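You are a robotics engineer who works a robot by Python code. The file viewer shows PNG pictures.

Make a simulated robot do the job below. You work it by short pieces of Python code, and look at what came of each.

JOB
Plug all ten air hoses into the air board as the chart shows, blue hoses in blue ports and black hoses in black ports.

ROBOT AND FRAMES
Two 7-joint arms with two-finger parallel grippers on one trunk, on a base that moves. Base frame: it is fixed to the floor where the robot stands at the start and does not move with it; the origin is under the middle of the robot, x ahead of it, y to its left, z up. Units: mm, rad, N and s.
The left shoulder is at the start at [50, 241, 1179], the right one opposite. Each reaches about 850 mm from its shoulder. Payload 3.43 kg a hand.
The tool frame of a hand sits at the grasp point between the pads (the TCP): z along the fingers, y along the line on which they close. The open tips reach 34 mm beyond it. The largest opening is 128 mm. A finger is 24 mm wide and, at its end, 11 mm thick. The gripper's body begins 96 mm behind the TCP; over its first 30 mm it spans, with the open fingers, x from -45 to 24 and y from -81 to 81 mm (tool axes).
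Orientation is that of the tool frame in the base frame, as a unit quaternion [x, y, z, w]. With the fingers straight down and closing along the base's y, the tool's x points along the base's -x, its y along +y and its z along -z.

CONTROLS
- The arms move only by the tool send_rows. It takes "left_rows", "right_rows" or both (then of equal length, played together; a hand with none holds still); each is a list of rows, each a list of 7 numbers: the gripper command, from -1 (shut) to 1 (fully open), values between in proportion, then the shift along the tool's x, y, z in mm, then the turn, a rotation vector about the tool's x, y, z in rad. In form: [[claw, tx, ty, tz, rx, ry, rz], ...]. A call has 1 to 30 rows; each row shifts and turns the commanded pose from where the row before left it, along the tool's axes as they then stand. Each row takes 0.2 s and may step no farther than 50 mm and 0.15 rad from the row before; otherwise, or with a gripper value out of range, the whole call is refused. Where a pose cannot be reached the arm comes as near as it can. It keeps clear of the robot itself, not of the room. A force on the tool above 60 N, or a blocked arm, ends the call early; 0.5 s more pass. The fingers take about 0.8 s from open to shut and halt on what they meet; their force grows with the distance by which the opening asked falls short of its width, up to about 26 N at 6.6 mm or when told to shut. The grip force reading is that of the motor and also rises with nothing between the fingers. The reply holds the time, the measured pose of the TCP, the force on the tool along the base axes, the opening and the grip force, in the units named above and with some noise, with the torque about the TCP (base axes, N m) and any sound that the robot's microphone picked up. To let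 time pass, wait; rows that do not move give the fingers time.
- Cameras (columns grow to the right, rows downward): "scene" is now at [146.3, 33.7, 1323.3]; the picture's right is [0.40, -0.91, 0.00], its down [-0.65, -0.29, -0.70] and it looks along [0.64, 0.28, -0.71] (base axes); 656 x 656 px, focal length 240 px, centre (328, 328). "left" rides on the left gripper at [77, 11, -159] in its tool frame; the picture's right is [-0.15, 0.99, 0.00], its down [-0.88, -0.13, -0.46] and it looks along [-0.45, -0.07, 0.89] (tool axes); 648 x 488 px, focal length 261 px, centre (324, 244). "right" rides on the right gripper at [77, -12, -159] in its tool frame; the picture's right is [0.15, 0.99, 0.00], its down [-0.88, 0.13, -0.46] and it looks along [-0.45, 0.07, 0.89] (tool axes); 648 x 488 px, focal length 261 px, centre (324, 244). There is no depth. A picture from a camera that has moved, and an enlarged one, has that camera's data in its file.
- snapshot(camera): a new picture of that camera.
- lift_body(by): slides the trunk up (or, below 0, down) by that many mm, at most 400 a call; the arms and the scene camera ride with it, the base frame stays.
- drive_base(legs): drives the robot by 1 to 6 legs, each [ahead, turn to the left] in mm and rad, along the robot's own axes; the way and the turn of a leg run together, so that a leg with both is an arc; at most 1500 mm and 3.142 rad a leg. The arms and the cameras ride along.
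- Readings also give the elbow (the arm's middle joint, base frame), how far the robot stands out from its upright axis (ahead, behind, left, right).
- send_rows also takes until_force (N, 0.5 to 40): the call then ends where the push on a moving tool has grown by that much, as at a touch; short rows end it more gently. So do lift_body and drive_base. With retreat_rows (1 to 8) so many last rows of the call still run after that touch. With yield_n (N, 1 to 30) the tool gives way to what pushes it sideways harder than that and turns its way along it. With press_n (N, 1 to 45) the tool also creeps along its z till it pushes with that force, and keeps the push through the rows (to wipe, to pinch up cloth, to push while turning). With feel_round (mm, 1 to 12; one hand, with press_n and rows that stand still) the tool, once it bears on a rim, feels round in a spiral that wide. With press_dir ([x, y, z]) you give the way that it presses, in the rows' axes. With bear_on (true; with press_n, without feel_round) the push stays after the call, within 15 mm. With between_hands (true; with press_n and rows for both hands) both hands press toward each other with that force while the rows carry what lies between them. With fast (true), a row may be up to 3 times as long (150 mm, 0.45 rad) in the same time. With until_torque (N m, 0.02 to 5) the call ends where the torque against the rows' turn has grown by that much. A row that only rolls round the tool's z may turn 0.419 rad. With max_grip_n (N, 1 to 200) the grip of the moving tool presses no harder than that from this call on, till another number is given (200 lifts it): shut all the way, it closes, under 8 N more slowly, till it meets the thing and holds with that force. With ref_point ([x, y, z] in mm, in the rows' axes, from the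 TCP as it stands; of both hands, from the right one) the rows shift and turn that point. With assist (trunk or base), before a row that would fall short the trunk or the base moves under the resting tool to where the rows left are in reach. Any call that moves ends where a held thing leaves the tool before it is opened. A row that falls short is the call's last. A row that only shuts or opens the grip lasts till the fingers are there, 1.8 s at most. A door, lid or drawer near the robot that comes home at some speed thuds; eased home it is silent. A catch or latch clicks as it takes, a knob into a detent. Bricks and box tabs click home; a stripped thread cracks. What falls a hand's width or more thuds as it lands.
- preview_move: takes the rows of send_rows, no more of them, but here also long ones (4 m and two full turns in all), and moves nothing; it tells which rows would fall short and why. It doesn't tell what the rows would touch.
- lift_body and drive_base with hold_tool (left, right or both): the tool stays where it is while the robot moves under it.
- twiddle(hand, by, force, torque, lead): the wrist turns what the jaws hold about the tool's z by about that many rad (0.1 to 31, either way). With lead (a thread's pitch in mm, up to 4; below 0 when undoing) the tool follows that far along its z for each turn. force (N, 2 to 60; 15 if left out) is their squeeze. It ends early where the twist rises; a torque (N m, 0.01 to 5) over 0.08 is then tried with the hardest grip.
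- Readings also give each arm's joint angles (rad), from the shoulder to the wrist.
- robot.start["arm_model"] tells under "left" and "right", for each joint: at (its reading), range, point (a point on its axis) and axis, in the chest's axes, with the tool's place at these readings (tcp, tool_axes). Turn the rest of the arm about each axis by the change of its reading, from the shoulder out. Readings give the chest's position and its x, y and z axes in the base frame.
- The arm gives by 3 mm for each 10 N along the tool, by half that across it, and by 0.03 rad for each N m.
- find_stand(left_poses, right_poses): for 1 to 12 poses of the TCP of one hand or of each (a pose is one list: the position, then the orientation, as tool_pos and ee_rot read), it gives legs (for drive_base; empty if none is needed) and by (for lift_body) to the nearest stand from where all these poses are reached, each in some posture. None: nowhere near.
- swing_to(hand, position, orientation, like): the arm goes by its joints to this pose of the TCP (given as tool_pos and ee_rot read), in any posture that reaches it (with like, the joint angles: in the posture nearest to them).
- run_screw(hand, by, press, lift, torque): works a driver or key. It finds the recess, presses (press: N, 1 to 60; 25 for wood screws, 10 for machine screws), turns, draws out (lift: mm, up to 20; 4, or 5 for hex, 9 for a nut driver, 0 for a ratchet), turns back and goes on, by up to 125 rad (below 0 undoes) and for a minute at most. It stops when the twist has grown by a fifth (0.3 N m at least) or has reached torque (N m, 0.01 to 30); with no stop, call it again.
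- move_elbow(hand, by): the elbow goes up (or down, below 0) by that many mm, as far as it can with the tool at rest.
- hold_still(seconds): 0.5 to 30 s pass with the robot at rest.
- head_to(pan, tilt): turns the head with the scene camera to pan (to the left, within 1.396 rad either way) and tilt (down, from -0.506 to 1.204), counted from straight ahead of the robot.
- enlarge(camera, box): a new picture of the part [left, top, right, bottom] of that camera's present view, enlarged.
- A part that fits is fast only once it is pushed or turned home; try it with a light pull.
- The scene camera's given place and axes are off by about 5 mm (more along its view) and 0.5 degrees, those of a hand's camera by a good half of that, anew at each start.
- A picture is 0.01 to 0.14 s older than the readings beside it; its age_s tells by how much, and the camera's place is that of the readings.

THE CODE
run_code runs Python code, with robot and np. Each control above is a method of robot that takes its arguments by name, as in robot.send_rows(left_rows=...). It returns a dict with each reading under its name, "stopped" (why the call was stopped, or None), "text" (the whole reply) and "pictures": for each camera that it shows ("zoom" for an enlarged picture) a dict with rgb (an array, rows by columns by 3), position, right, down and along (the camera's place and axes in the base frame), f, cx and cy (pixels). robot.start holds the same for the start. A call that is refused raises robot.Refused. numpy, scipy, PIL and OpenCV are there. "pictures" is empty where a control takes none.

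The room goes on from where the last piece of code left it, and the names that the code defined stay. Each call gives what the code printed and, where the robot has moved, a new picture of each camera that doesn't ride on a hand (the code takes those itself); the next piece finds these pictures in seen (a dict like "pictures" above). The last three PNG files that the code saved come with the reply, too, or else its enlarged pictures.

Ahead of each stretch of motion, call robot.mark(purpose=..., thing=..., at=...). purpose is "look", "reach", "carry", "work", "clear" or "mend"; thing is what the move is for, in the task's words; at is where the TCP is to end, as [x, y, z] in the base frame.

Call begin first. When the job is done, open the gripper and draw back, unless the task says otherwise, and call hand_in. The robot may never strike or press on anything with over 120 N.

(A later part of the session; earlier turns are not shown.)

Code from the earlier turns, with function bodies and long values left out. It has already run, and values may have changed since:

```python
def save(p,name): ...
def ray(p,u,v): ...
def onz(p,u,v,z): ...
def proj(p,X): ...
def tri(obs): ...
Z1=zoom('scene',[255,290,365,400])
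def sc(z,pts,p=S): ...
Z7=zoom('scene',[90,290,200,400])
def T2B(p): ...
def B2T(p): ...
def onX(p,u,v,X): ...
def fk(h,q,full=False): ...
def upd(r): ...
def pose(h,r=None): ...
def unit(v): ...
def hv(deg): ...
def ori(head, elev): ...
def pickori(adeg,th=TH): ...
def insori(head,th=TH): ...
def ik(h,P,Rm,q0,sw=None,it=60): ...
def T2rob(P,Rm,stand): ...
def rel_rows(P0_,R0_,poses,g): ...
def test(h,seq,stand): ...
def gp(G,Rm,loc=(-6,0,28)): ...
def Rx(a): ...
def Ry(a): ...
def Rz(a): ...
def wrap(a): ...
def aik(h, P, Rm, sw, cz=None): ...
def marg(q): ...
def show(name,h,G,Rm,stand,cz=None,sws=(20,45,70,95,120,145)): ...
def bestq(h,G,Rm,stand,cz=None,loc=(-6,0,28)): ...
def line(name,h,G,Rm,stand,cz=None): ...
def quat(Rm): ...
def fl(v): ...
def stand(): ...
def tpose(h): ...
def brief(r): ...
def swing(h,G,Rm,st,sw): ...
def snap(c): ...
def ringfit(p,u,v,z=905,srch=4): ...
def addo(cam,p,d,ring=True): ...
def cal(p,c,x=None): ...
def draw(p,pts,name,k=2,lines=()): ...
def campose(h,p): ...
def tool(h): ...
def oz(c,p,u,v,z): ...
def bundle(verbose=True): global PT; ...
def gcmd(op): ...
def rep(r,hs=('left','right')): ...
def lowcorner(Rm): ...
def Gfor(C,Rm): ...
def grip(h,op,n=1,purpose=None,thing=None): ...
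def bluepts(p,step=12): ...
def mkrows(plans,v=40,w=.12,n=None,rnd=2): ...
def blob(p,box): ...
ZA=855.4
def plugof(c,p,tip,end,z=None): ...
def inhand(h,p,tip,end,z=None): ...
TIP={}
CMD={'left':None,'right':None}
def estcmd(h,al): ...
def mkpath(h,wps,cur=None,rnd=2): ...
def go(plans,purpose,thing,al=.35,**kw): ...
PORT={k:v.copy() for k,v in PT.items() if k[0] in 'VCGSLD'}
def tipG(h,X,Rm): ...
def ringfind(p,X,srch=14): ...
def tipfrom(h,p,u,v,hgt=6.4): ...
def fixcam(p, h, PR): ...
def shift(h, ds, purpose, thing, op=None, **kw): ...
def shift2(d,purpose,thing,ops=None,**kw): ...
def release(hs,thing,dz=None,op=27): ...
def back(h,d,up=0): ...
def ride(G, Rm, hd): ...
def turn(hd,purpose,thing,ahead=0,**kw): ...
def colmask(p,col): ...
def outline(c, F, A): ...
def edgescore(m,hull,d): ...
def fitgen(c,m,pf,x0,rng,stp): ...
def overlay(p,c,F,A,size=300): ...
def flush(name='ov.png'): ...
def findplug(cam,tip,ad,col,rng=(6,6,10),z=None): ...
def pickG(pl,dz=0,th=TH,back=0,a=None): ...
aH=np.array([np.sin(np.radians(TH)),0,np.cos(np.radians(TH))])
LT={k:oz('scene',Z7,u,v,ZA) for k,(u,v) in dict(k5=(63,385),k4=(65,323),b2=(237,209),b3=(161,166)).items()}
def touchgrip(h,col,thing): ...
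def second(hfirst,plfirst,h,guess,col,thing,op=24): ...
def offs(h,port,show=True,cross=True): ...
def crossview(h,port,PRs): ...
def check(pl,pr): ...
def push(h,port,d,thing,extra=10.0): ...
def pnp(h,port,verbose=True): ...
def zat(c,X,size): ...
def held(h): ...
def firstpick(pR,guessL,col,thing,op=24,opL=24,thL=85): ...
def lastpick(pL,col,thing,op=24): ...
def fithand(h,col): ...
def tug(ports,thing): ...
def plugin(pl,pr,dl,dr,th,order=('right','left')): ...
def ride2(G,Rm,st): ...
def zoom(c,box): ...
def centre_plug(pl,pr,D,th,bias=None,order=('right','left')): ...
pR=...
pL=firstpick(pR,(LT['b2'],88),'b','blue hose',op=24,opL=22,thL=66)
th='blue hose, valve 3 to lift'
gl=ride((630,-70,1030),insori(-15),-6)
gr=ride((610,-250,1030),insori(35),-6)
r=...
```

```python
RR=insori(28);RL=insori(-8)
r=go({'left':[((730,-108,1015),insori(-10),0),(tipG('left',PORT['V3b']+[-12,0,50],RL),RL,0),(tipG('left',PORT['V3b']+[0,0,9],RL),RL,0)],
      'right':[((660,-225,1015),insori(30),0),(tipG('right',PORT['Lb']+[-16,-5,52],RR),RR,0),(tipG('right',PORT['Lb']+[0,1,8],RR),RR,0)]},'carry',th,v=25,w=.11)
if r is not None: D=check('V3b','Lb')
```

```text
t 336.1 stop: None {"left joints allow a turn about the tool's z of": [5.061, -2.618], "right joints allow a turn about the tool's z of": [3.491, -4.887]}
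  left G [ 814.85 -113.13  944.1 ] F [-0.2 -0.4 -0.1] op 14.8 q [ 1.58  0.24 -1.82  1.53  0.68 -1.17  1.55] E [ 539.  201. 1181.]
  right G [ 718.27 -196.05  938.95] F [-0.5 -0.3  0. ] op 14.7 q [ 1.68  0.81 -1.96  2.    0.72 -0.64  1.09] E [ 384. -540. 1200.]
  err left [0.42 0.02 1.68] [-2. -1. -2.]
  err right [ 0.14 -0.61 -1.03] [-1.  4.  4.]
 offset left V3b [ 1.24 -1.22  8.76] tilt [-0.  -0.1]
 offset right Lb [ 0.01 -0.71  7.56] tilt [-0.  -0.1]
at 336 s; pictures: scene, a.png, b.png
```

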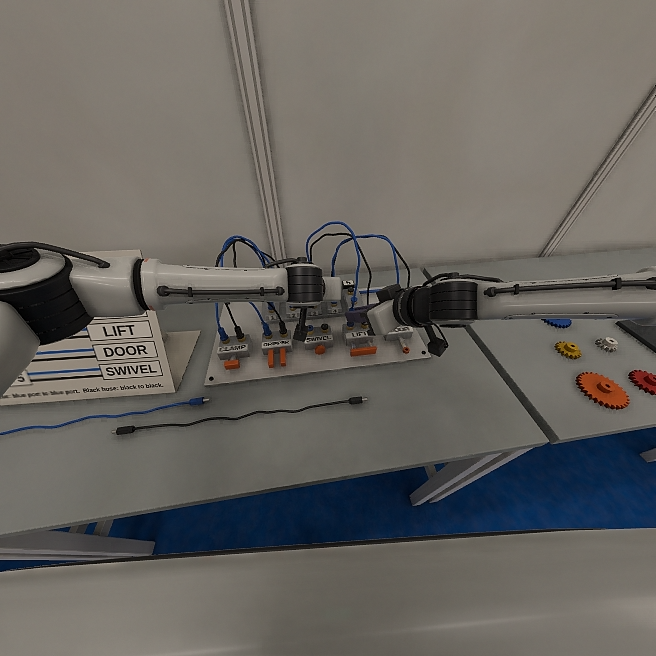

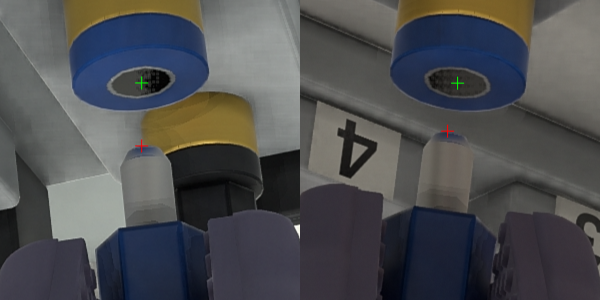

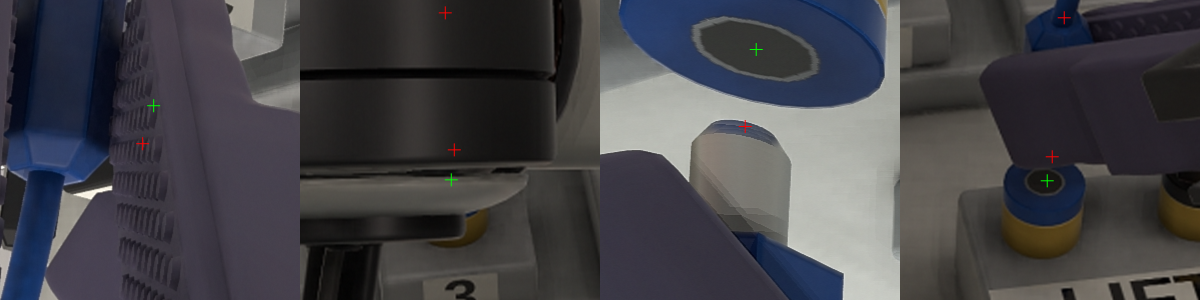

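```python
print(centre_plug('V3b','Lb',D,th,{'left':(0,.3,0)},order=('left','right')))
save(zat('scene',(790,-210,990),170),'a.png')
```

```text
push left V3b stop None heard snap F [-3.6  2.  13.6]
 offset left V3b [  0.57  -0.16 -14.27] tilt [ 1.  -0.3]
push right Lb stop None heard snap F [ 0.6  0.2 10.4]
 offset right Lb [  0.35  -0.21 -14.36] tilt [1.3 0.3]
tug left F [ 1.5 -0.5 -3.3]
 offset left V3b [  0.4   -0.11 -14.25] tilt [-0.1 -0.2]
tug right F [ 1.   0.3 -7.7]
 offset right Lb [  0.2   -0.28 -14.33] tilt [-0.4 -0.2]
True
at 343 s; pictures: scene, ov.png, a.png
```

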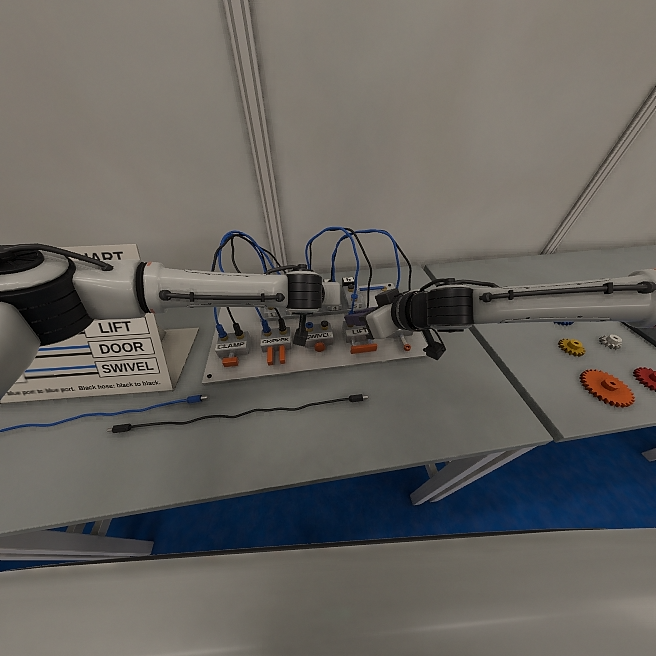

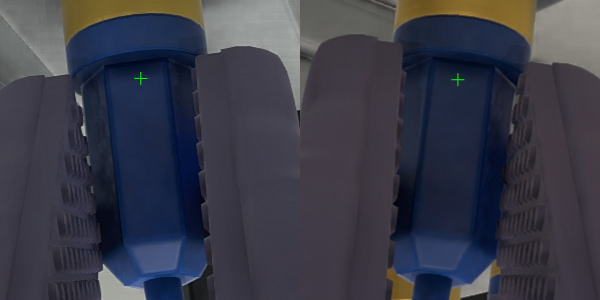

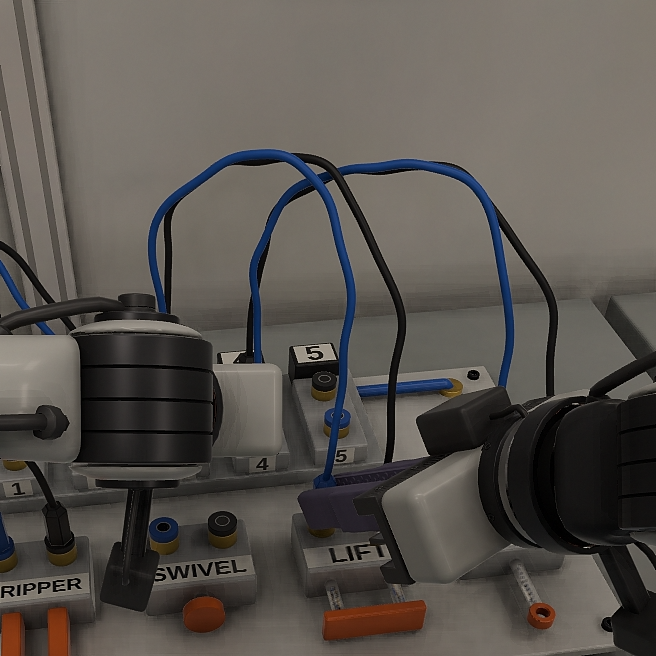

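```python
release(('left','right'),th,{'right':-3.5,'left':-1.5},op=24)
st=(228.5,-55,8)
for nm,h,G,R_ in (('V5k','right',(859.5,-228.6,920),insori(90)),('V5k hi','right',(872,-250,1050),insori(88)),('V5b','right',(814,-228,920),insori(96)),('Sk','left',(720,-130,920),insori(-15)),('Sk hi','left',(700,-130,1050),insori(-15)),('k3R','right',(537,-165,856),pickori(-90)),('k3L','left',(538,286,856),pickori(90))): line(nm,h,G,R_,st)
gl=ride2((538,270,945),ori(-90,92),st);gr=ride2((537,-158,925),pickori(-90,55),st);print(gl[0],gr[0])
r=go({'left':[(back('left',55),None,24),((660,-90,1015),ori(-15,50),25),((560,30,1000),ori(-70,75),25),(gl[0],gl[1],25)],
      'right':[(back('right',50),None,24),((600,-265,1000),ori(38,62),25),((500,-260,975),ori(62,100),26),(gr[0],gr[1],26)]},'reach','black hose',v=35,w=.12)
if r is not None:
    turn(8,'reach','black hose',ahead=74)
    pR=findplug('right',(537,-197),-90,'k',rng=(8,8,10));flush();save(snap('right'),'a.png')
```

```text
released [(23.6, array([ 0.4,  0.1, -0.1])), (23.6, array([-0.5,  0.5,  0.4]))]
V5k        m0.60 sw100 [ 1.26  0.79 -1.25  0.82  2.22 -1.41 -1.54] E [ 561. -460. 1113.] W [ 860. -435. 1085.]
V5k hi     m0.48 sw95 [ 1.61  0.82 -1.49  0.78  2.38 -1.53 -1.42] E [ 565. -466. 1189.] W [ 865. -456. 1215.]
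V5b        m0.58 sw100 [ 1.2   0.88 -1.21  1.02  2.21 -1.43 -1.53] E [ 540. -485. 1109.] W [ 836. -433. 1085.]
Sk         m0.44 sw105 [ 1.22  0.04 -1.59  1.86  0.36 -1.5   1.42] E [ 534.  223. 1072.] W [ 521.  -77. 1085.]
Sk hi      m0.42 sw80 [ 1.77  0.02 -1.59  1.96  0.87 -1.48  1.62] E [ 548.  219. 1240.] W [ 501.  -77. 1215.]
k3R        m0.38 sw60 [ 1.78  0.03 -2.15  1.92  1.83 -1.63  0.32] E [ 614. -236. 1231.] W [ 537.    0. 1062.]
k3L        m0.28 sw65 [ 1.76  0.54 -2.21  2.16  1.33 -1.73 -0.09] E [ 493.  373. 1219.] W [ 538.  121. 1062.]
[532.87 185.21 945.  ] [ 429.72 -230.17  925.  ]
t 348.1 stop: None {"left joints allow a turn about the tool's z of": [2.269, -3.665], "right joints allow a turn about the tool's z of": [2.618, -3.316]}
  left G [532.21 187.1  949.29] F [0.6 0.2 0.3] op 24.5 q [ 1.79  1.21 -1.69  2.22  1.66 -1.62 -0.7 ] E [ 382.  445. 1206.]
  right G [ 428.75 -230.46  924.59] F [-0.1 -0.9  0.7] op 24.8 q [ 2.05  0.08 -2.09  2.03  2.02 -1.56  0.24] E [ 460. -340. 1313.]
  err left [-0.78  1.78  4.32] [ 4. -2.  7.]
  err right [-1.05 -0.21 -0.43] [-3. -3.  0.]
stand [224.3 -60.9   7.9] None
 plug right tip [ 531.2 -194.5  855.4] dir -92.0 score 0.51
at 350 s; pictures: scene, ov.png, a.png
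```

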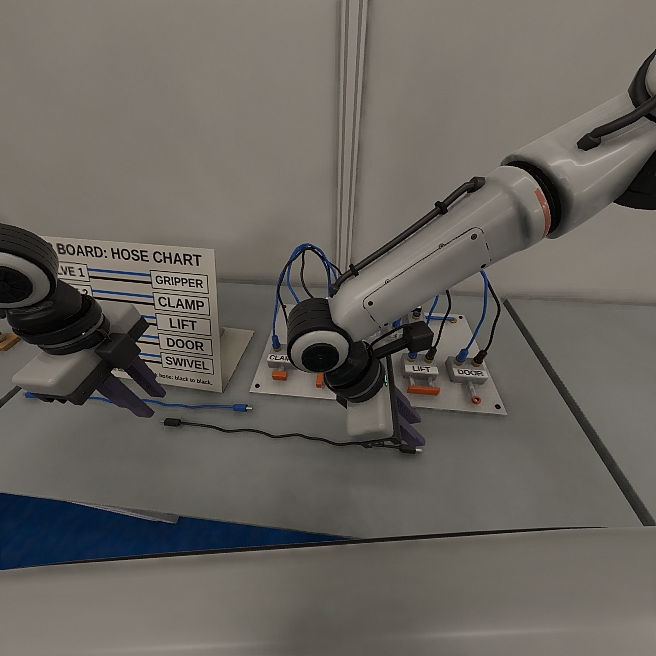

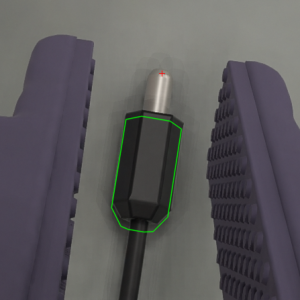

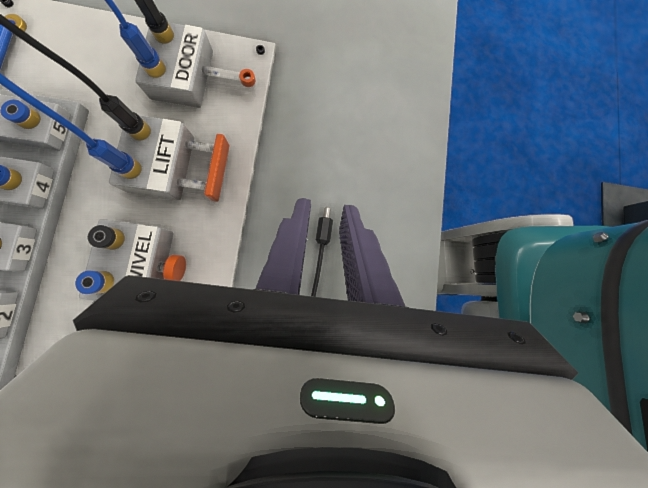

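```python
pR=findplug('right',(531.5,-196.6),-90,'k',rng=(2,2,5))
gL=findplug('scene',(537,318),90,'k',rng=(10,10,10))
pL=firstpick(pR,gL,'k','black hose',op=26,opL=25)
if pL is not None and np.linalg.norm(pL[0]-gL[0])<15: lastpick(pL,'k','black hose',op=25)
flush()
```

```text
plug right tip [ 531.6 -196.4  855.4] dir -90.6 score 0.66
 plug scene tip [542.7 317.3 855.4] dir 80.9 score 0.38
 touch right True corner [ 532.4 -164.3  849.2] F [-0.1 -0.4 -0.9]
right opening 14.5 grip 26.1 F [ 0.6 -0.4  1.5] None
 in hand right face ahead of corner 19.1 side 0.1 yaw 4.7 score 0.45 tip [16.84 -1.01 51.59]
t 355.6 stop: None {"left joints allow a turn about the tool's z of": [2.793, -3.142], "right joints allow a turn about the tool's z of": [2.793, -3.142]}
  right G [ 532.18 -148.52  903.14] F [ 0.8  0.4 -0.4] op 14.5 q [ 2.06  0.64 -2.13  2.4   1.67 -1.13  0.2 ] E [ 566. -424. 1299.]
  left G [536.92 278.67 879.79] F [-0.   0.3 -1. ] op 24.5 q [ 1.71  0.61 -2.1   2.26  1.23 -1.84 -0.2 ] E [ 479.  388. 1213.]
  err right [ 0.26  0.05 -0.02] [-5.  4. -1.]
  err left [ 0.37 -1.04 -0.38] [-0.  5. -1.]
 plug left tip [540.9 318.2 855.4] dir 88.9 score 0.65
 touch left True corner [539.8 286.9 850.2] F [-0.1  0.   0.8]
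left opening 14.4 grip 25.9 F [ 0.3 -0.4  0.1] None
 in hand left face ahead of corner 22.1 side 0.5 yaw -2.7 score 0.39 tip [19.16  1.12 53.41]
at 359 s; pictures: scene, ov.png
```

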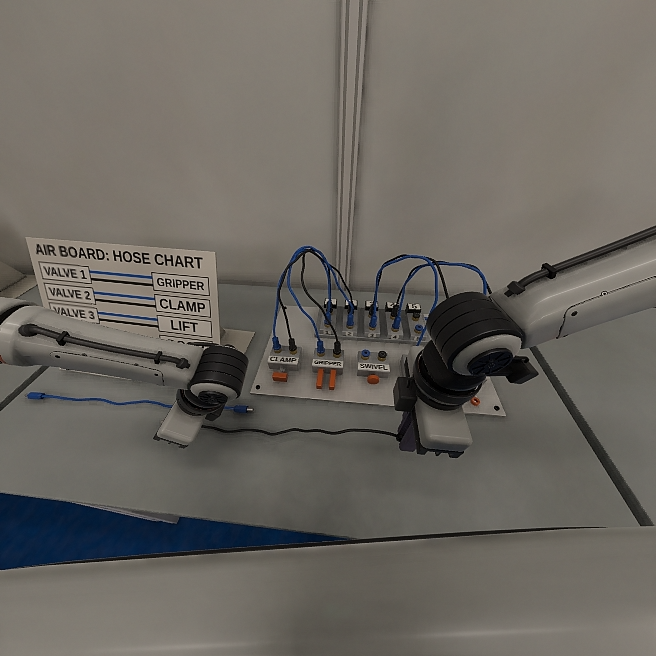

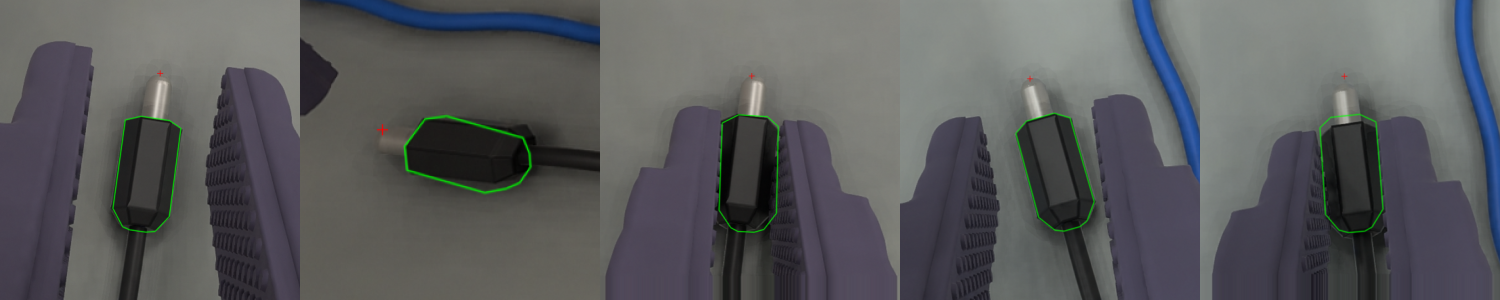

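```python
TIP['left']=TIP['left']-aH*2.1
th='black hose, valve 5 to swivel'
RR=insori(85);RL=insori(-15)
r=go({'left':[((545,255,930),ori(-88,116),0),((585,120,1040),ori(-55,74),0),((630,-30,1110),ori(-25,48),0)],
      'right':[((545,-150,970),ori(86,74),0),((610,-215,1120),ori(75,45),0)]},'carry',th,v=35,w=.12,quiet=True)
if r is not None:
    r=go({'left':[((690,-115,1140),RL,0),((712,-128,1100),RL,0),((714,-130,1030),RL,0)],
      'right':[((690,-255,1185),insori(72),0),((850,-255,1185),insori(76),0),((868,-242,1130),insori(82),0),((866,-238,1030),RR,0)]},'carry',th,v=30,w=.1)
    save(zat('scene',(790,-210,1020),220),'a.png');save(snap('right'),'b.png')
```

```text
t 366.7 stop: None {"left joints allow a turn about the tool's z of": [2.618, -2.269], "right joints allow a turn about the tool's z of": [4.538, -1.745]}
  left G [ 716.   -129.05 1028.81] F [-0.2  0.6  0.1] op 14.4 q [ 1.96  0.   -1.81  1.94  0.94 -1.25  1.76] E [ 532.  212. 1290.]
  right G [ 866.27 -235.45 1033.53] F [-0.2  0.4  0.2] op 14.5 q [ 1.67  0.9  -1.68  0.97  2.48 -1.35 -1.36] E [ 550. -485. 1196.]
  err left [ 2.03  1.04 -1.19] [-4.  1. -1.]
  err right [0.24 2.62 3.67] [-5.  1. -1.]
at 367 s; pictures: scene, a.png, b.png
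```

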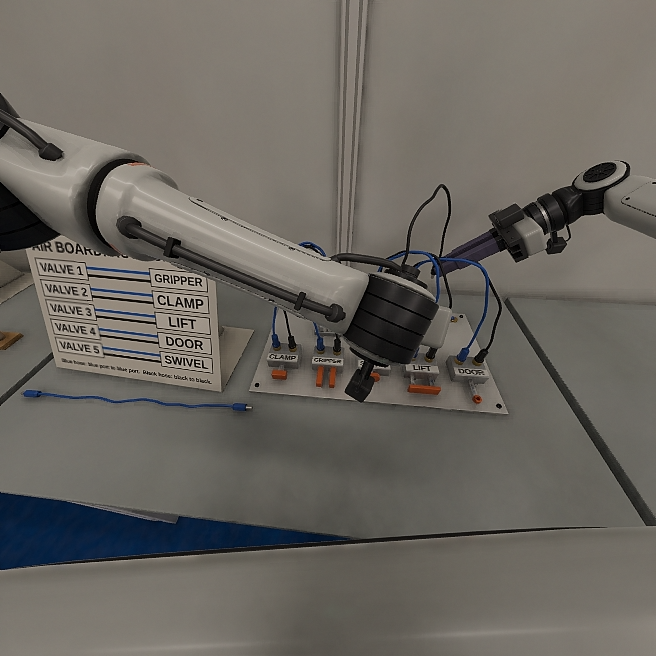

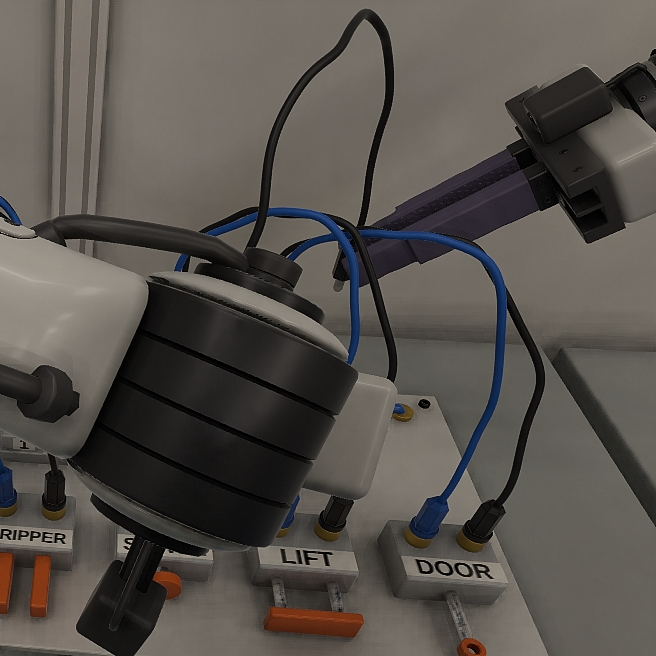

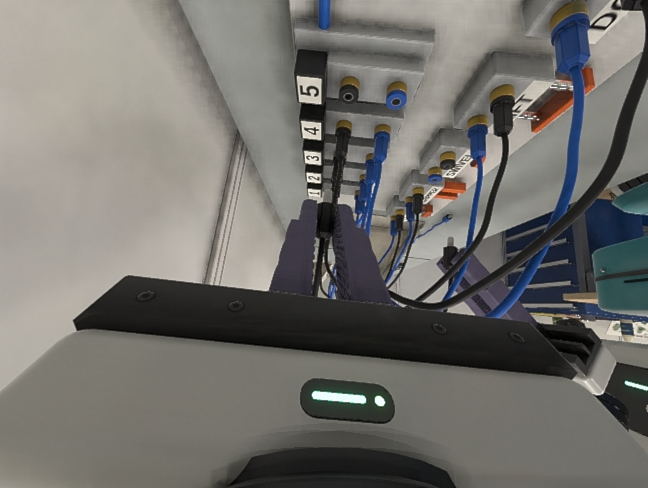

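```python
r=go({'left':[(tipG('left',PORT['Sk']+[0,0,8],RL),RL,0)],'right':[(tipG('right',PORT['V5k']+[0,0,7],RR),RR,0)]},'carry',th,v=20,w=.1)
if r is not None: D=check('Sk','V5k')
```

```text
t 368.5 stop: None {"left joints allow a turn about the tool's z of": [1.222, -2.443], "right joints allow a turn about the tool's z of": [4.538, -1.571]}
  left G [ 719.66 -132.41  942.55] F [-0.1 -0.3 -0.2] op 14.4 q [ 1.79 -0.07 -1.97  1.89  0.72 -1.22  1.9 ] E [ 549.  190. 1240.]
  right G [ 858.84 -229.09  938.55] F [0.4 0.1 0.5] op 14.5 q [ 1.46  0.9  -1.64  1.    2.48 -1.22 -1.49] E [ 550. -486. 1158.]
  err left [ 0.7  -1.31  0.78] [-4.  2.  5.]
  err right [-0.17  0.46 -1.06] [-6.  2. -1.]
 pnp left ['Sk', 'Sb', 'V5b'] shift [ 0.31  1.42 -2.72] sd [0.71 0.21 0.4 ] res 0.4
 offset left Sk [0.92 0.03 6.01] tilt [-0.2 -0.3]
 pnp right ['V5k', 'V5b', 'Sk', 'Sb'] shift [ 2.47 -3.32 -0.36] sd [0.19 0.67 0.37] res 0.4
 offset right V5k [ 2.15 -3.07  5.45] tilt [-0.1 -0.3]
at 368 s; pictures: scene, a.png, b.png
```

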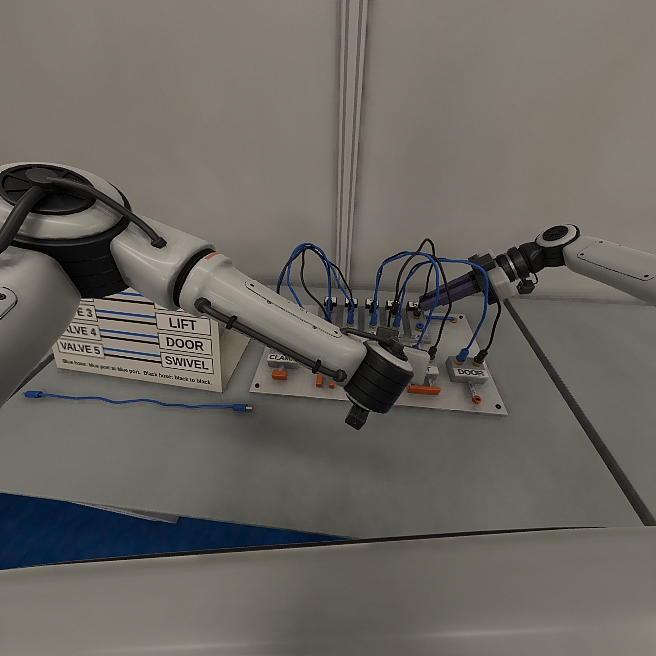

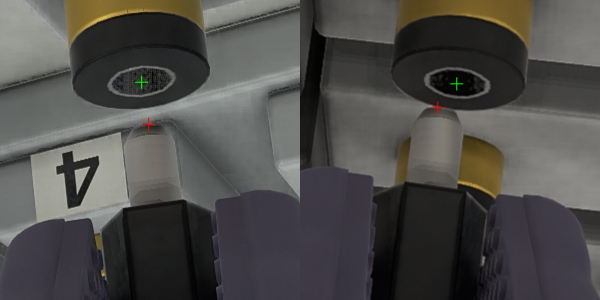

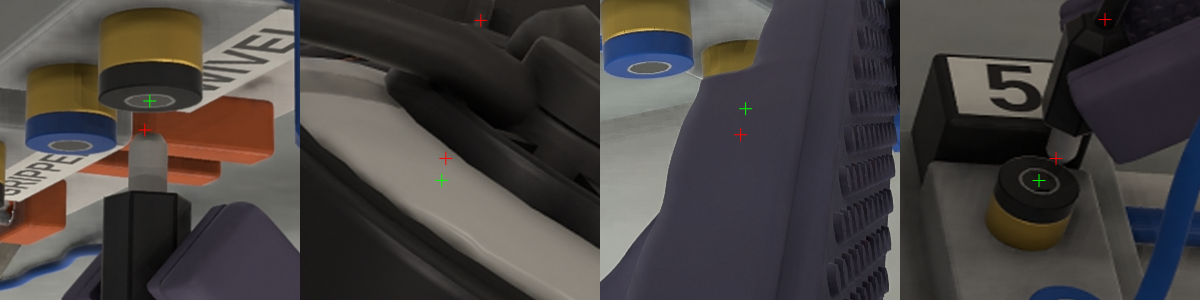

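```python
print(centre_plug('Sk','V5k',D,th,{'left':(-.7,.2,0),'right':(0,-.6,0)},order=('right','left')))
save(zat('scene',(790,-210,1000),200),'a.png')
```

```text
pnp left ['Sk', 'Sb', 'V5b'] shift [ 0.06  1.42 -2.56] sd [0.71 0.21 0.4 ] res 0.3
 offset left Sk [0.85 0.05 5.93] tilt [-0.2 -0.2]
 pnp right ['V5k', 'V5b', 'Sk', 'Sb'] shift [ 2.21 -2.87 -0.17] sd [0.18 0.65 0.35] res 0.4
 offset right V5k [0.36 0.48 3.83] tilt [-0.2  0.1]
push right V5k stop None heard snap F [-4.8 -5.5 14.1]
 pnp right ['V5b', 'Sk', 'Sb'] shift [ 1.28 -1.36 -1.06] sd [0.61 1.17 0.55] res 0.3
 offset right V5k [  0.05   1.38 -14.86] tilt [-0.1  1.1]
push left Sk stop None heard snap F [-1.   1.4 13.3]
 pnp left ['Sb', 'V5b'] shift [-0.81  1.54 -0.92] sd [1.06 0.32 0.48] res 0.1
 offset left Sk [ -0.28   0.21 -13.56] tilt [ 1.  -0.5]
tug left F [ 1.5 -0.  -7.2]
 pnp left ['Sb', 'V5b'] shift [-0.87  0.39 -2.37] sd [1.04 0.32 0.51] res 0.2
 offset left Sk [ -0.64   0.25 -13.94] tilt [-0.8 -0.2]
tug right F [ 0.9 -0.9 -7.7]
 pnp right ['V5b', 'Sb'] shift [ 2.03 -2.   -1.94] sd [0.68 1.29 0.63] res 0.4
 offset right V5k [  0.05   0.92 -14.57] tilt [-0.5 -0.1]
True
at 375 s; pictures: scene, ov.png, a.png
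```

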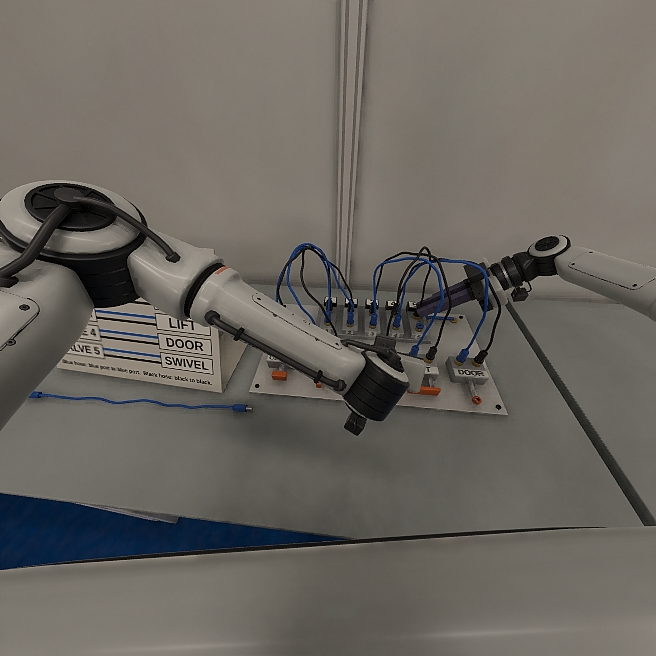

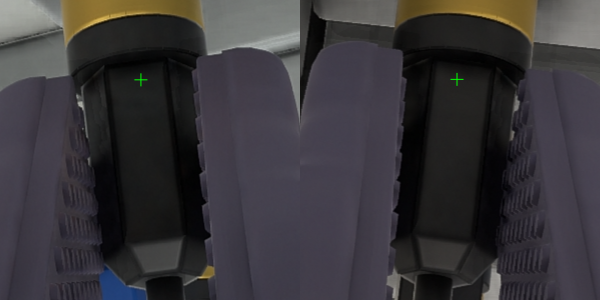

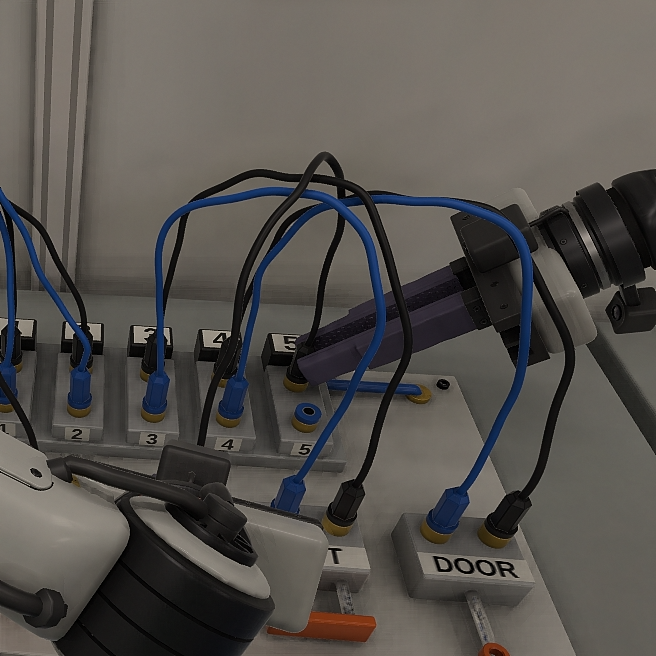

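```python
gR=findplug('scene',PT['b3R'],-90,'b');gL=findplug('scene',LT['b3'],90,'b');flush();print(stand())
for st in ((155,-71,40),(140,-73,43),(149,-34,40),(149,-34,36),(140,-10,36)):
    print(st)
    for a in (-80,-72): line('R%d'%a,'right',pickG(gR,a=a)[0],pickori(a),st)
    for a in (90,80): line('L%d'%a,'left',pickG(gL,a=a)[0],pickori(a),st)
```

```text
plug scene tip [582.1 138.4 855.4] dir -89.3 score 0.62
 plug scene tip [570.2 652.5 855.4] dir 91.6 score 0.48
(np.float64(224.73595311290663), np.float64(-60.87241886465033), np.float64(8.052847206243138))
(155, -71, 40)
R-80       m0.07 sw60 [ 1.48 -0.34 -2.15  0.43  1.82 -1.93 -0.34] E [ 491.   50. 1142.] W [ 553.  333. 1062.]
R-72       m0.12 sw60 [ 1.53 -0.28 -2.14  0.63  1.79 -1.88 -0.33] E [ 506.   43. 1157.] W [ 531.  327. 1062.]
L90 out
L80        m0.40 sw60 [ 1.49  0.04 -2.12  0.44  1.33 -1.   -1.78] E [ 277.  341. 1142.] W [ 542.  458. 1062.]
(140, -73, 43)
R-80       m0.13 sw50 [ 1.54 -0.25 -2.3   0.53  1.99 -1.87 -0.32] E [ 495.   54. 1158.] W [ 553.  333. 1062.]
R-72       m0.18 sw50 [ 1.6  -0.22 -2.29  0.7   1.95 -1.81 -0.33] E [ 503.   50. 1174.] W [ 531.  327. 1062.]
L90 out
L80 out
(149, -34, 40)
R-80       m0.21 sw50 [ 1.64 -0.17 -2.28  0.85  2.02 -1.79 -0.18] E [ 531.   60. 1187.] W [ 553.  333. 1062.]
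R-72       m0.24 sw50 [ 1.67 -0.16 -2.27  0.96  1.96 -1.75 -0.22] E [ 532.   59. 1197.] W [ 531.  327. 1062.]
L90 out
L80        m0.52 sw90 [ 1.38  0.12 -1.61  0.65  0.8  -1.21 -1.71] E [ 255.  391. 1120.] W [ 542.  458. 1062.]
(149, -34, 36)
R-80       m0.12 sw55 [ 1.57 -0.28 -2.21  0.68  1.92 -1.86 -0.26] E [ 510.   54. 1166.] W [ 553.  333. 1062.]
R-72       m0.16 sw60 [ 1.58 -0.23 -2.13  0.82  1.79 -1.85 -0.28] E [ 520.   47. 1170.] W [ 531.  327. 1062.]
L90        m0.51 sw90 [ 1.38  0.11 -1.6   0.55  0.8  -1.31 -1.59] E [ 285.  382. 1120.] W [ 571.  455. 1062.]
L80        m0.68 sw90 [ 1.38  0.28 -1.6   0.83  0.77 -1.27 -1.63] E [ 250.  419. 1120.] W [ 542.  458. 1062.]
(140, -10, 36)
R-80       m0.21 sw50 [ 1.65 -0.19 -2.28  0.86  1.99 -1.78 -0.21] E [ 522.   62. 1188.] W [ 553.  333. 1062.]
R-72       m0.23 sw55 [ 1.65 -0.16 -2.2   0.98  1.86 -1.78 -0.23] E [ 530.   55. 1190.] W [ 531.  327. 1062.]
L90        m0.49 sw90 [ 1.38  0.09 -1.61  0.58  0.8  -1.35 -1.54] E [ 281.  399. 1120.] W [ 571.  455. 1062.]
L80        m0.65 sw90 [ 1.38  0.25 -1.61  0.86  0.77 -1.31 -1.59] E [ 248.  436. 1120.] W [ 542.  458. 1062.]
at 375 s; pictures: ov.png
```

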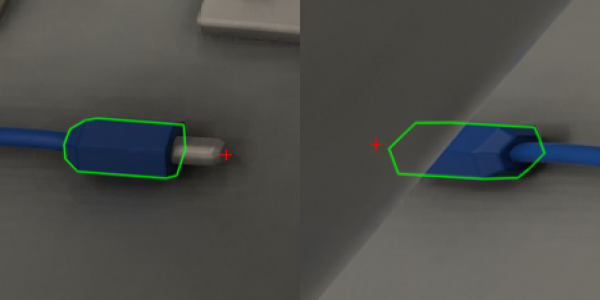

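```python
release(('left','right'),th,{'right':-3.5,'left':-3.5},op=24)
r=go({'left':[(back('left',55),None,24),((615,-70,1000),ori(-28,52),25),((530,100,1010),ori(-70,78),25),((500,300,1000),ori(-90,92),25)],
      'right':[(back('right',70),None,24),((835,-405,1010),insori(72),26),((660,-430,1020),ori(66,60),28),((570,-290,1000),ori(70,92),30),((560,-130,975),ori(74,116),30)]},'reach','blue hose',v=35,w=.12)
if r is not None:
    save(zat('scene',(790,-150,990),230),'a.png')
    robot.mark(purpose='reach',thing='blue hose',at=fl(T2B((470,60,1000))))
    r=upd(robot.drive_base(legs=[[-70,0],[0,float(np.radians(40.5-stand()[2]))]]));CMD['left']=CMD['right']=None;print(stand(),r['stopped']);rep(r)
```

```text
released [(23.6, array([-0. , -0.1, -0.2])), (23.7, array([-0.1,  1.1, -0.3]))]
t 381.4 stop: None {"left joints allow a turn about the tool's z of": [2.094, -3.84], "right joints allow a turn about the tool's z of": [3.316, -3.491]}
  left G [500.07 301.98 999.96] F [-0.4 -0.1  0.7] op 24.6 q [ 2.16  1.35 -1.87  2.26  1.82 -1.72 -0.8 ] E [ 276.  496. 1220.]
  right G [ 562.67 -131.63  975.  ] F [ 0.   0.  -0.2] op 29.4 q [ 1.92  0.3  -1.8   1.9   2.02 -1.78  0.39] E [ 603. -319. 1274.]
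  err left [ 0.02  1.99 -0.04] [-0. -1.  5.]
  err right [ 2.56 -1.48 -0.03] [-5. -4. -1.]
(np.float64(160.1107770008313), np.float64(-64.84565589297463), np.float64(40.88332886723931)) None
t 384.2 stop: None {}
  left G [ 195.11  382.85 1000.05] F [ 0.6 -0.4  0.1] op 24.6 q [ 2.16  1.35 -1.87  2.27  1.82 -1.72 -0.8 ] E [ -99.  424. 1221.]
  right G [480.36  51.88 975.48] F [-0.4 -0.2  0.2] op 29.4 q [ 1.92  0.3  -1.79  1.9   2.02 -1.78  0.39] E [ 620.  -86. 1274.]
at 384 s; pictures: scene, a.png
```

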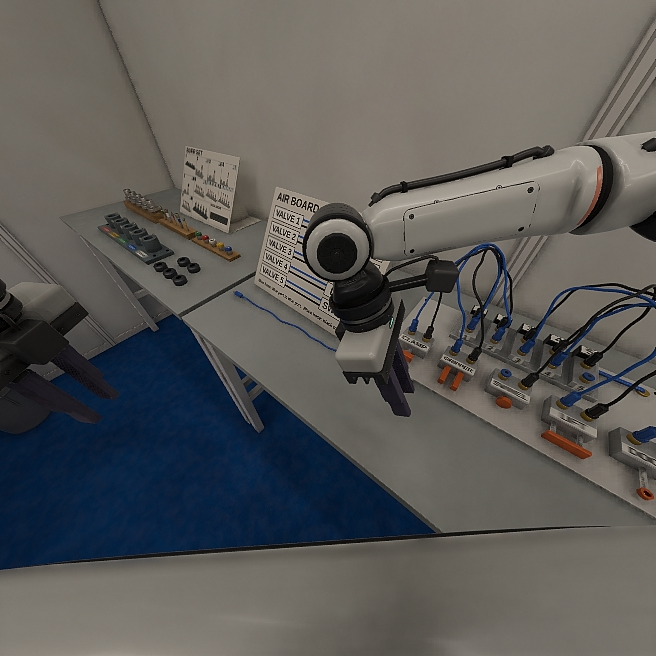

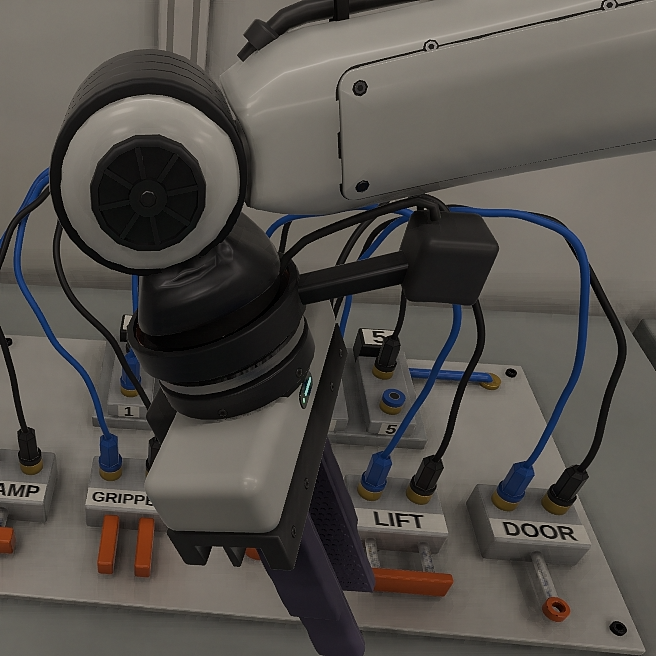

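```python
print('chart corner',oz('scene',Z1,78,175,849),oz('scene',Z7,290,77,849))
G,Rp=pickG(gR,28,a=-77,back=4)
r=go({'right':[((545,140,935),pickori(-80,55),28),(G,Rp,28)]},'reach','blue hose',v=28,w=.1)
if r is not None: pR=findplug('right',gR[0],gR[1],'b');flush();save(snap('right'),'a.png')
```

```text
chart corner [617.53 220.24 849.  ] [646.51 645.   849.  ]
t 386.6 stop: None {"right joints allow a turn about the tool's z of": [3.316, -2.618]}
  right G [582.26 176.04 883.62] F [-0.2 -0.  -0.1] op 28.6 q [ 1.6  -0.24 -2.12  0.66  1.87 -1.94 -0.27] E [ 518.   49. 1177.]
  err right [ 0.7   1.53 -0.55] [ 1.  2. -3.]
 plug right tip [582.1 138.5 855.4] dir -88.9 score 0.88
at 387 s; pictures: scene, ov.png, a.png
```

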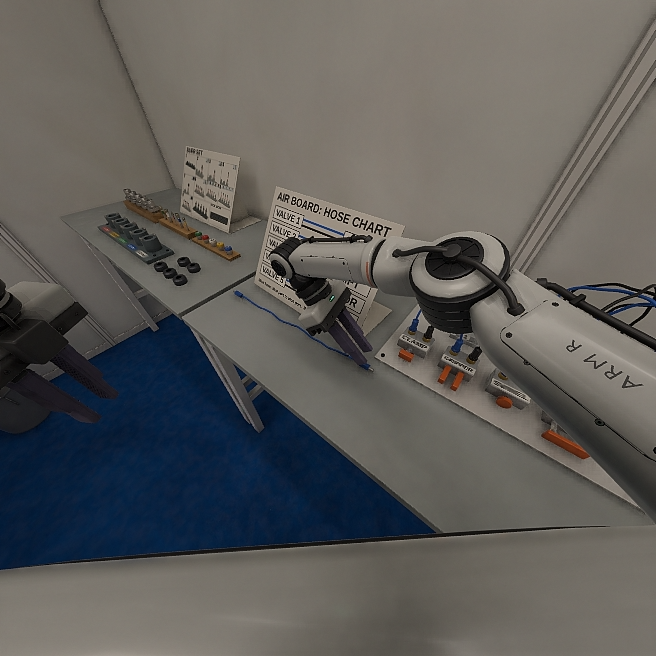

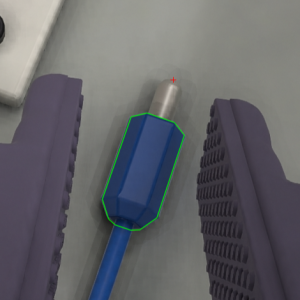

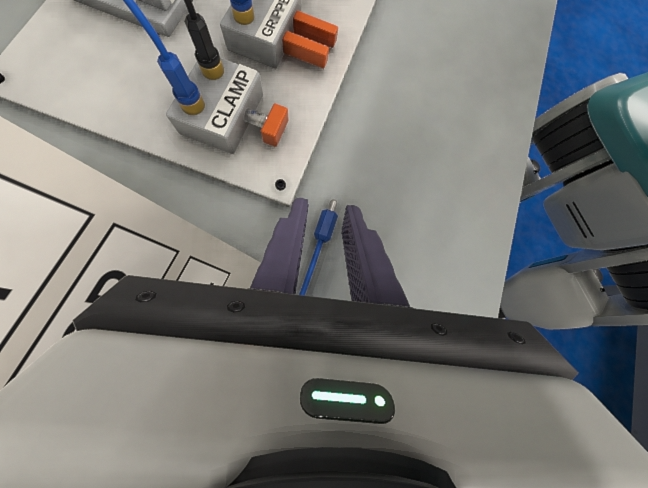

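```python
G,Rp=pickG(pR,6,a=-77,back=-1)
r=go({'right':[(G,Rp,28)]},'reach','blue hose',v=15,quiet=True)
if r is not None: touchgrip('right','b','blue hose')
flush()
```

```text
touch right True corner [581.3 168.6 848.5] F [0.3 0.6 0.2]
right opening 14.8 grip 25.9 F [ 0.3  0.1 -0.2] None
 in hand right face ahead of corner 18.3 side 0.7 yaw -1.5 score 0.61 tip [16.21  1.05 51.07]
at 390 s; pictures: scene, ov.png
```

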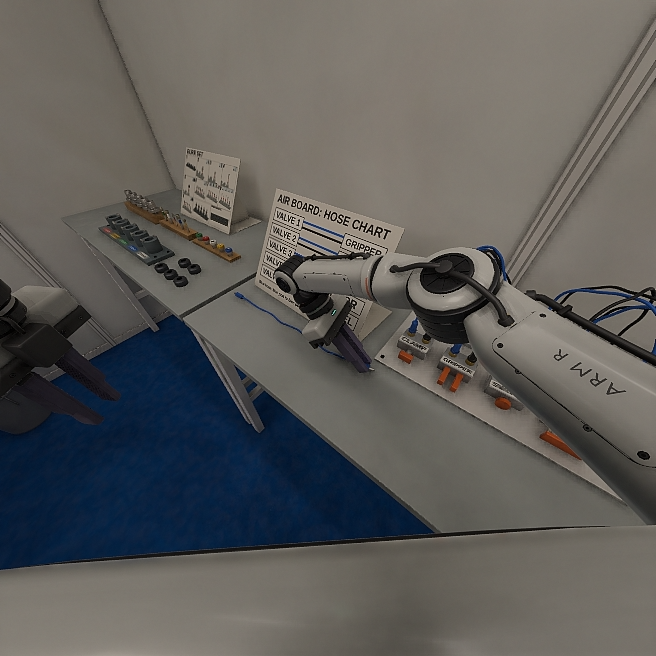

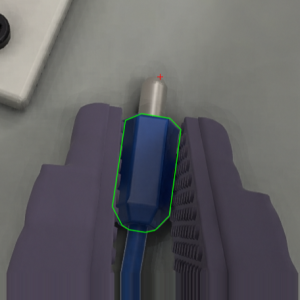

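```python
th='blue hose, valve 5 to swivel'
gr=ride2((550,-165,905),ori(90,90),(227,-55,8));print(gr[0])
r=go({'right':[((570,150,885),ori(104,118),0),(gr[0],gr[1],0)]},'carry',th,v=25,w=.1)
if r is not None:
    robot.mark(purpose='carry',thing=th,at=fl(T2B((550,-165,935))))
    r=upd(robot.drive_base(legs=[[0,float(np.radians(8-stand()[2]))],[67,0]]));CMD['left']=CMD['right']=None;print(stand(),r['stopped']);rep(r)
    F_s=zat('scene',(520,270,856),140);save(F_s,'a.png');F_l=snap('left');save(F_l,'b.png')
```

```text
[491.08  18.15 905.  ]
t 392.7 stop: None {"right joints allow a turn about the tool's z of": [2.967, -2.967]}
  right G [491.57  18.4  903.69] F [-0.3  1.1 -0.3] op 14.8 q [ 1.93  0.78 -2.    2.36  1.63 -1.27  0.08] E [ 658. -226. 1257.]
  err right [ 0.49  0.39 -1.28] [-4. -1.  3.]
(np.float64(223.0670313305233), np.float64(-61.195992788640545), np.float64(8.224734544782384)) None
t 395.6 stop: None {}
  left G [494.96 303.53 999.19] F [-0.4 -0.2  0.6] op 24.6 q [ 2.14  1.35 -1.88  2.27  1.8  -1.71 -0.8 ] E [ 268.  496. 1227.]
  right G [ 551.09 -163.51  902.15] F [ 0.2 -0.2 -0.7] op 14.8 q [ 1.93  0.79 -2.    2.36  1.63 -1.27  0.08] E [ 555. -462. 1257.]
at 396 s; pictures: scene, a.png, b.png
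```

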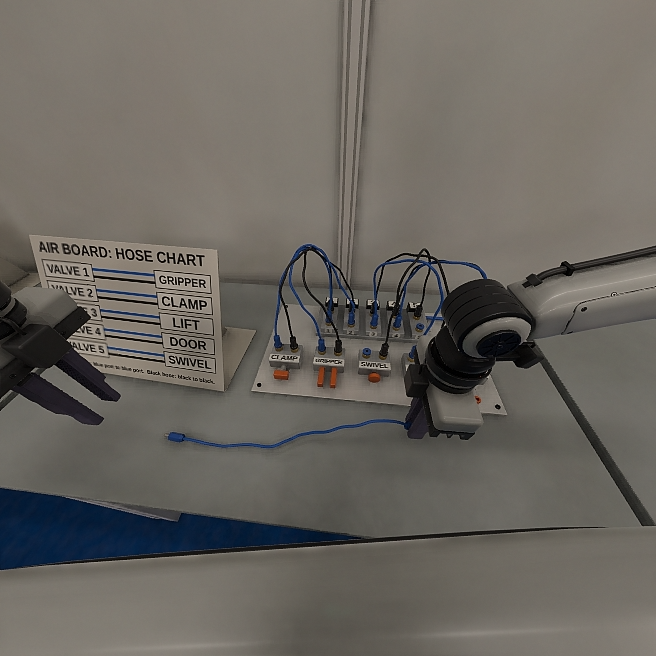

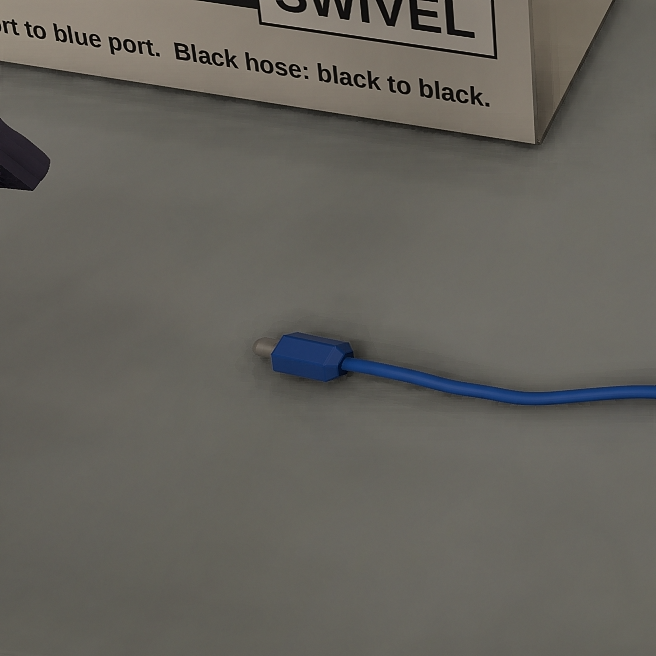

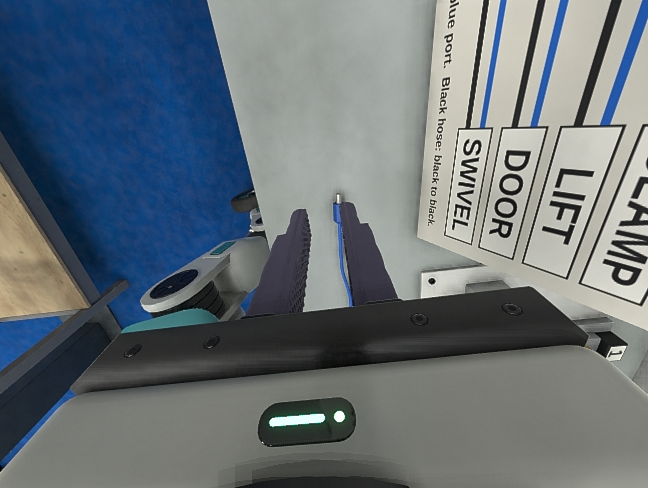

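```python
t=oz('scene',F_s,254,346,ZA);e=oz('scene',F_s,345,364,ZA);ad=np.degrees(np.arctan2(*(t-e)[[1,0]]));print(t,ad)
gL=findplug('scene',t,ad,'b')
a=max(gL[1],84)
G,Rp=pickG(gL,26,back=5,a=a)
r=go({'left':[(G+[0,5,45],pickori(a,62),26),(G,Rp,26)]},'reach','blue hose',v=25,w=.1)
if r is not None:
    pL=findplug('left',gL[0],gL[1],'b')
    G,Rp=pickG(pL,6,a=max(pL[1],84));r=go({'left':[(G,Rp,26)]},'reach','blue hose',v=15,quiet=True)
    if r is not None: touchgrip('left','b','blue hose')
flush()
```

```text
[510.84 297.07 855.4 ] 85.50951524599179
 plug scene tip [511.2 297.1 855.4] dir 84.6 score 0.72
t 397.9 stop: None {"left joints allow a turn about the tool's z of": [2.967, -2.967]}
  left G [509.76 258.8  882.5 ] F [-0.2  0.2 -0.1] op 24.6 q [ 1.77  0.51 -2.14  2.3   1.36 -1.8  -0.03] E [ 491.  365. 1229.]
  err left [ 1.98 -1.31  0.37] [-5. -2.  3.]
 plug left tip [512.1 296.9 855.4] dir 85.4 score 0.78
 touch left True corner [509.9 263.9 850.6] F [-0.8 -0.1  0.7]
left opening 14.6 grip 26.5 F [-0.5  0.7 -0.4] None
 in hand left face ahead of corner 19.2 side 0.3 yaw 0.5 score 0.53 tip [16.96  0.16 51.57]
at 401 s; pictures: scene, ov.png
```

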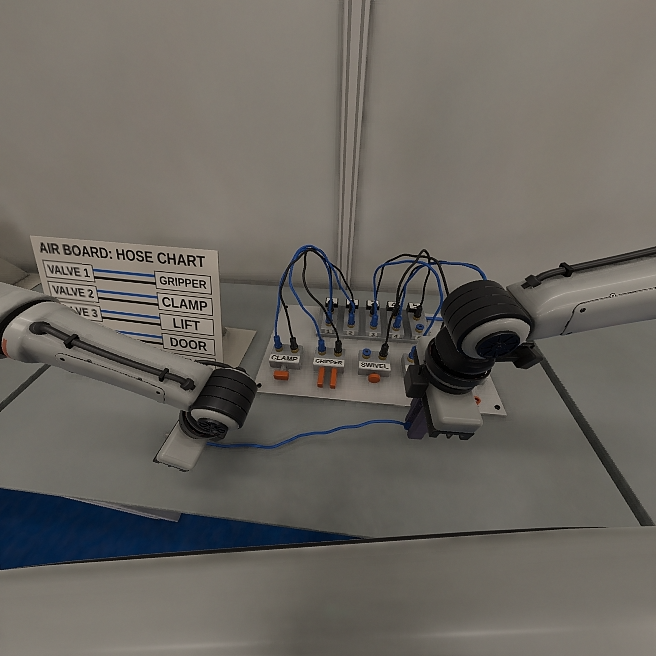

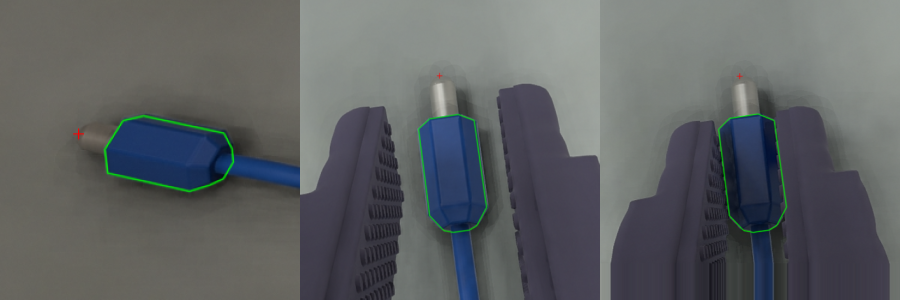

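```python
RR=insori(94);RL=insori(-14)
r=go({'left':[((520,235,930),ori(-92,116),0),((575,110,1040),ori(-55,74),0),((625,-30,1110),ori(-25,48),0)],
      'right':[((560,-168,970),ori(86,74),0),((610,-235,1125),ori(75,45),0)]},'carry',th,v=35,w=.12,quiet=True)
if r is not None:
    r=go({'left':[((680,-92,1140),RL,0),((706,-92,1100),RL,0),((710,-90,1010),RL,0)],
      'right':[((690,-285,1190),insori(72),0),((830,-300,1185),insori(80),0),((842,-298,1120),insori(88),0),((836,-288,1000),insori(92),0)]},'carry',th,v=30,w=.1)
    save(zat('scene',(790,-230,1020),200),'a.png');save(snap('right'),'b.png')
```

```text
t 409.0 stop: None {"left joints allow a turn about the tool's z of": [2.443, -2.443], "right joints allow a turn about the tool's z of": [4.712, -1.396]}
  left G [ 708.03  -89.15 1008.88] F [ 0.6 -0.6  1. ] op 14.6 q [ 1.96  0.09 -1.88  2.05  0.87 -1.22  1.83] E [ 524.  239. 1291.]
  right G [ 837.55 -285.6   998.92] F [ 0.3  0.2 -0.1] op 14.8 q [ 1.6   0.92 -1.68  0.83  2.52 -1.52 -1.6 ] E [ 545. -492. 1182.]
  err left [-1.91  0.88 -1.01] [-4.  5.  1.]
  err right [ 1.67  2.42 -1.05] [-1.  6.  1.]
at 409 s; pictures: scene, a.png, b.png
```

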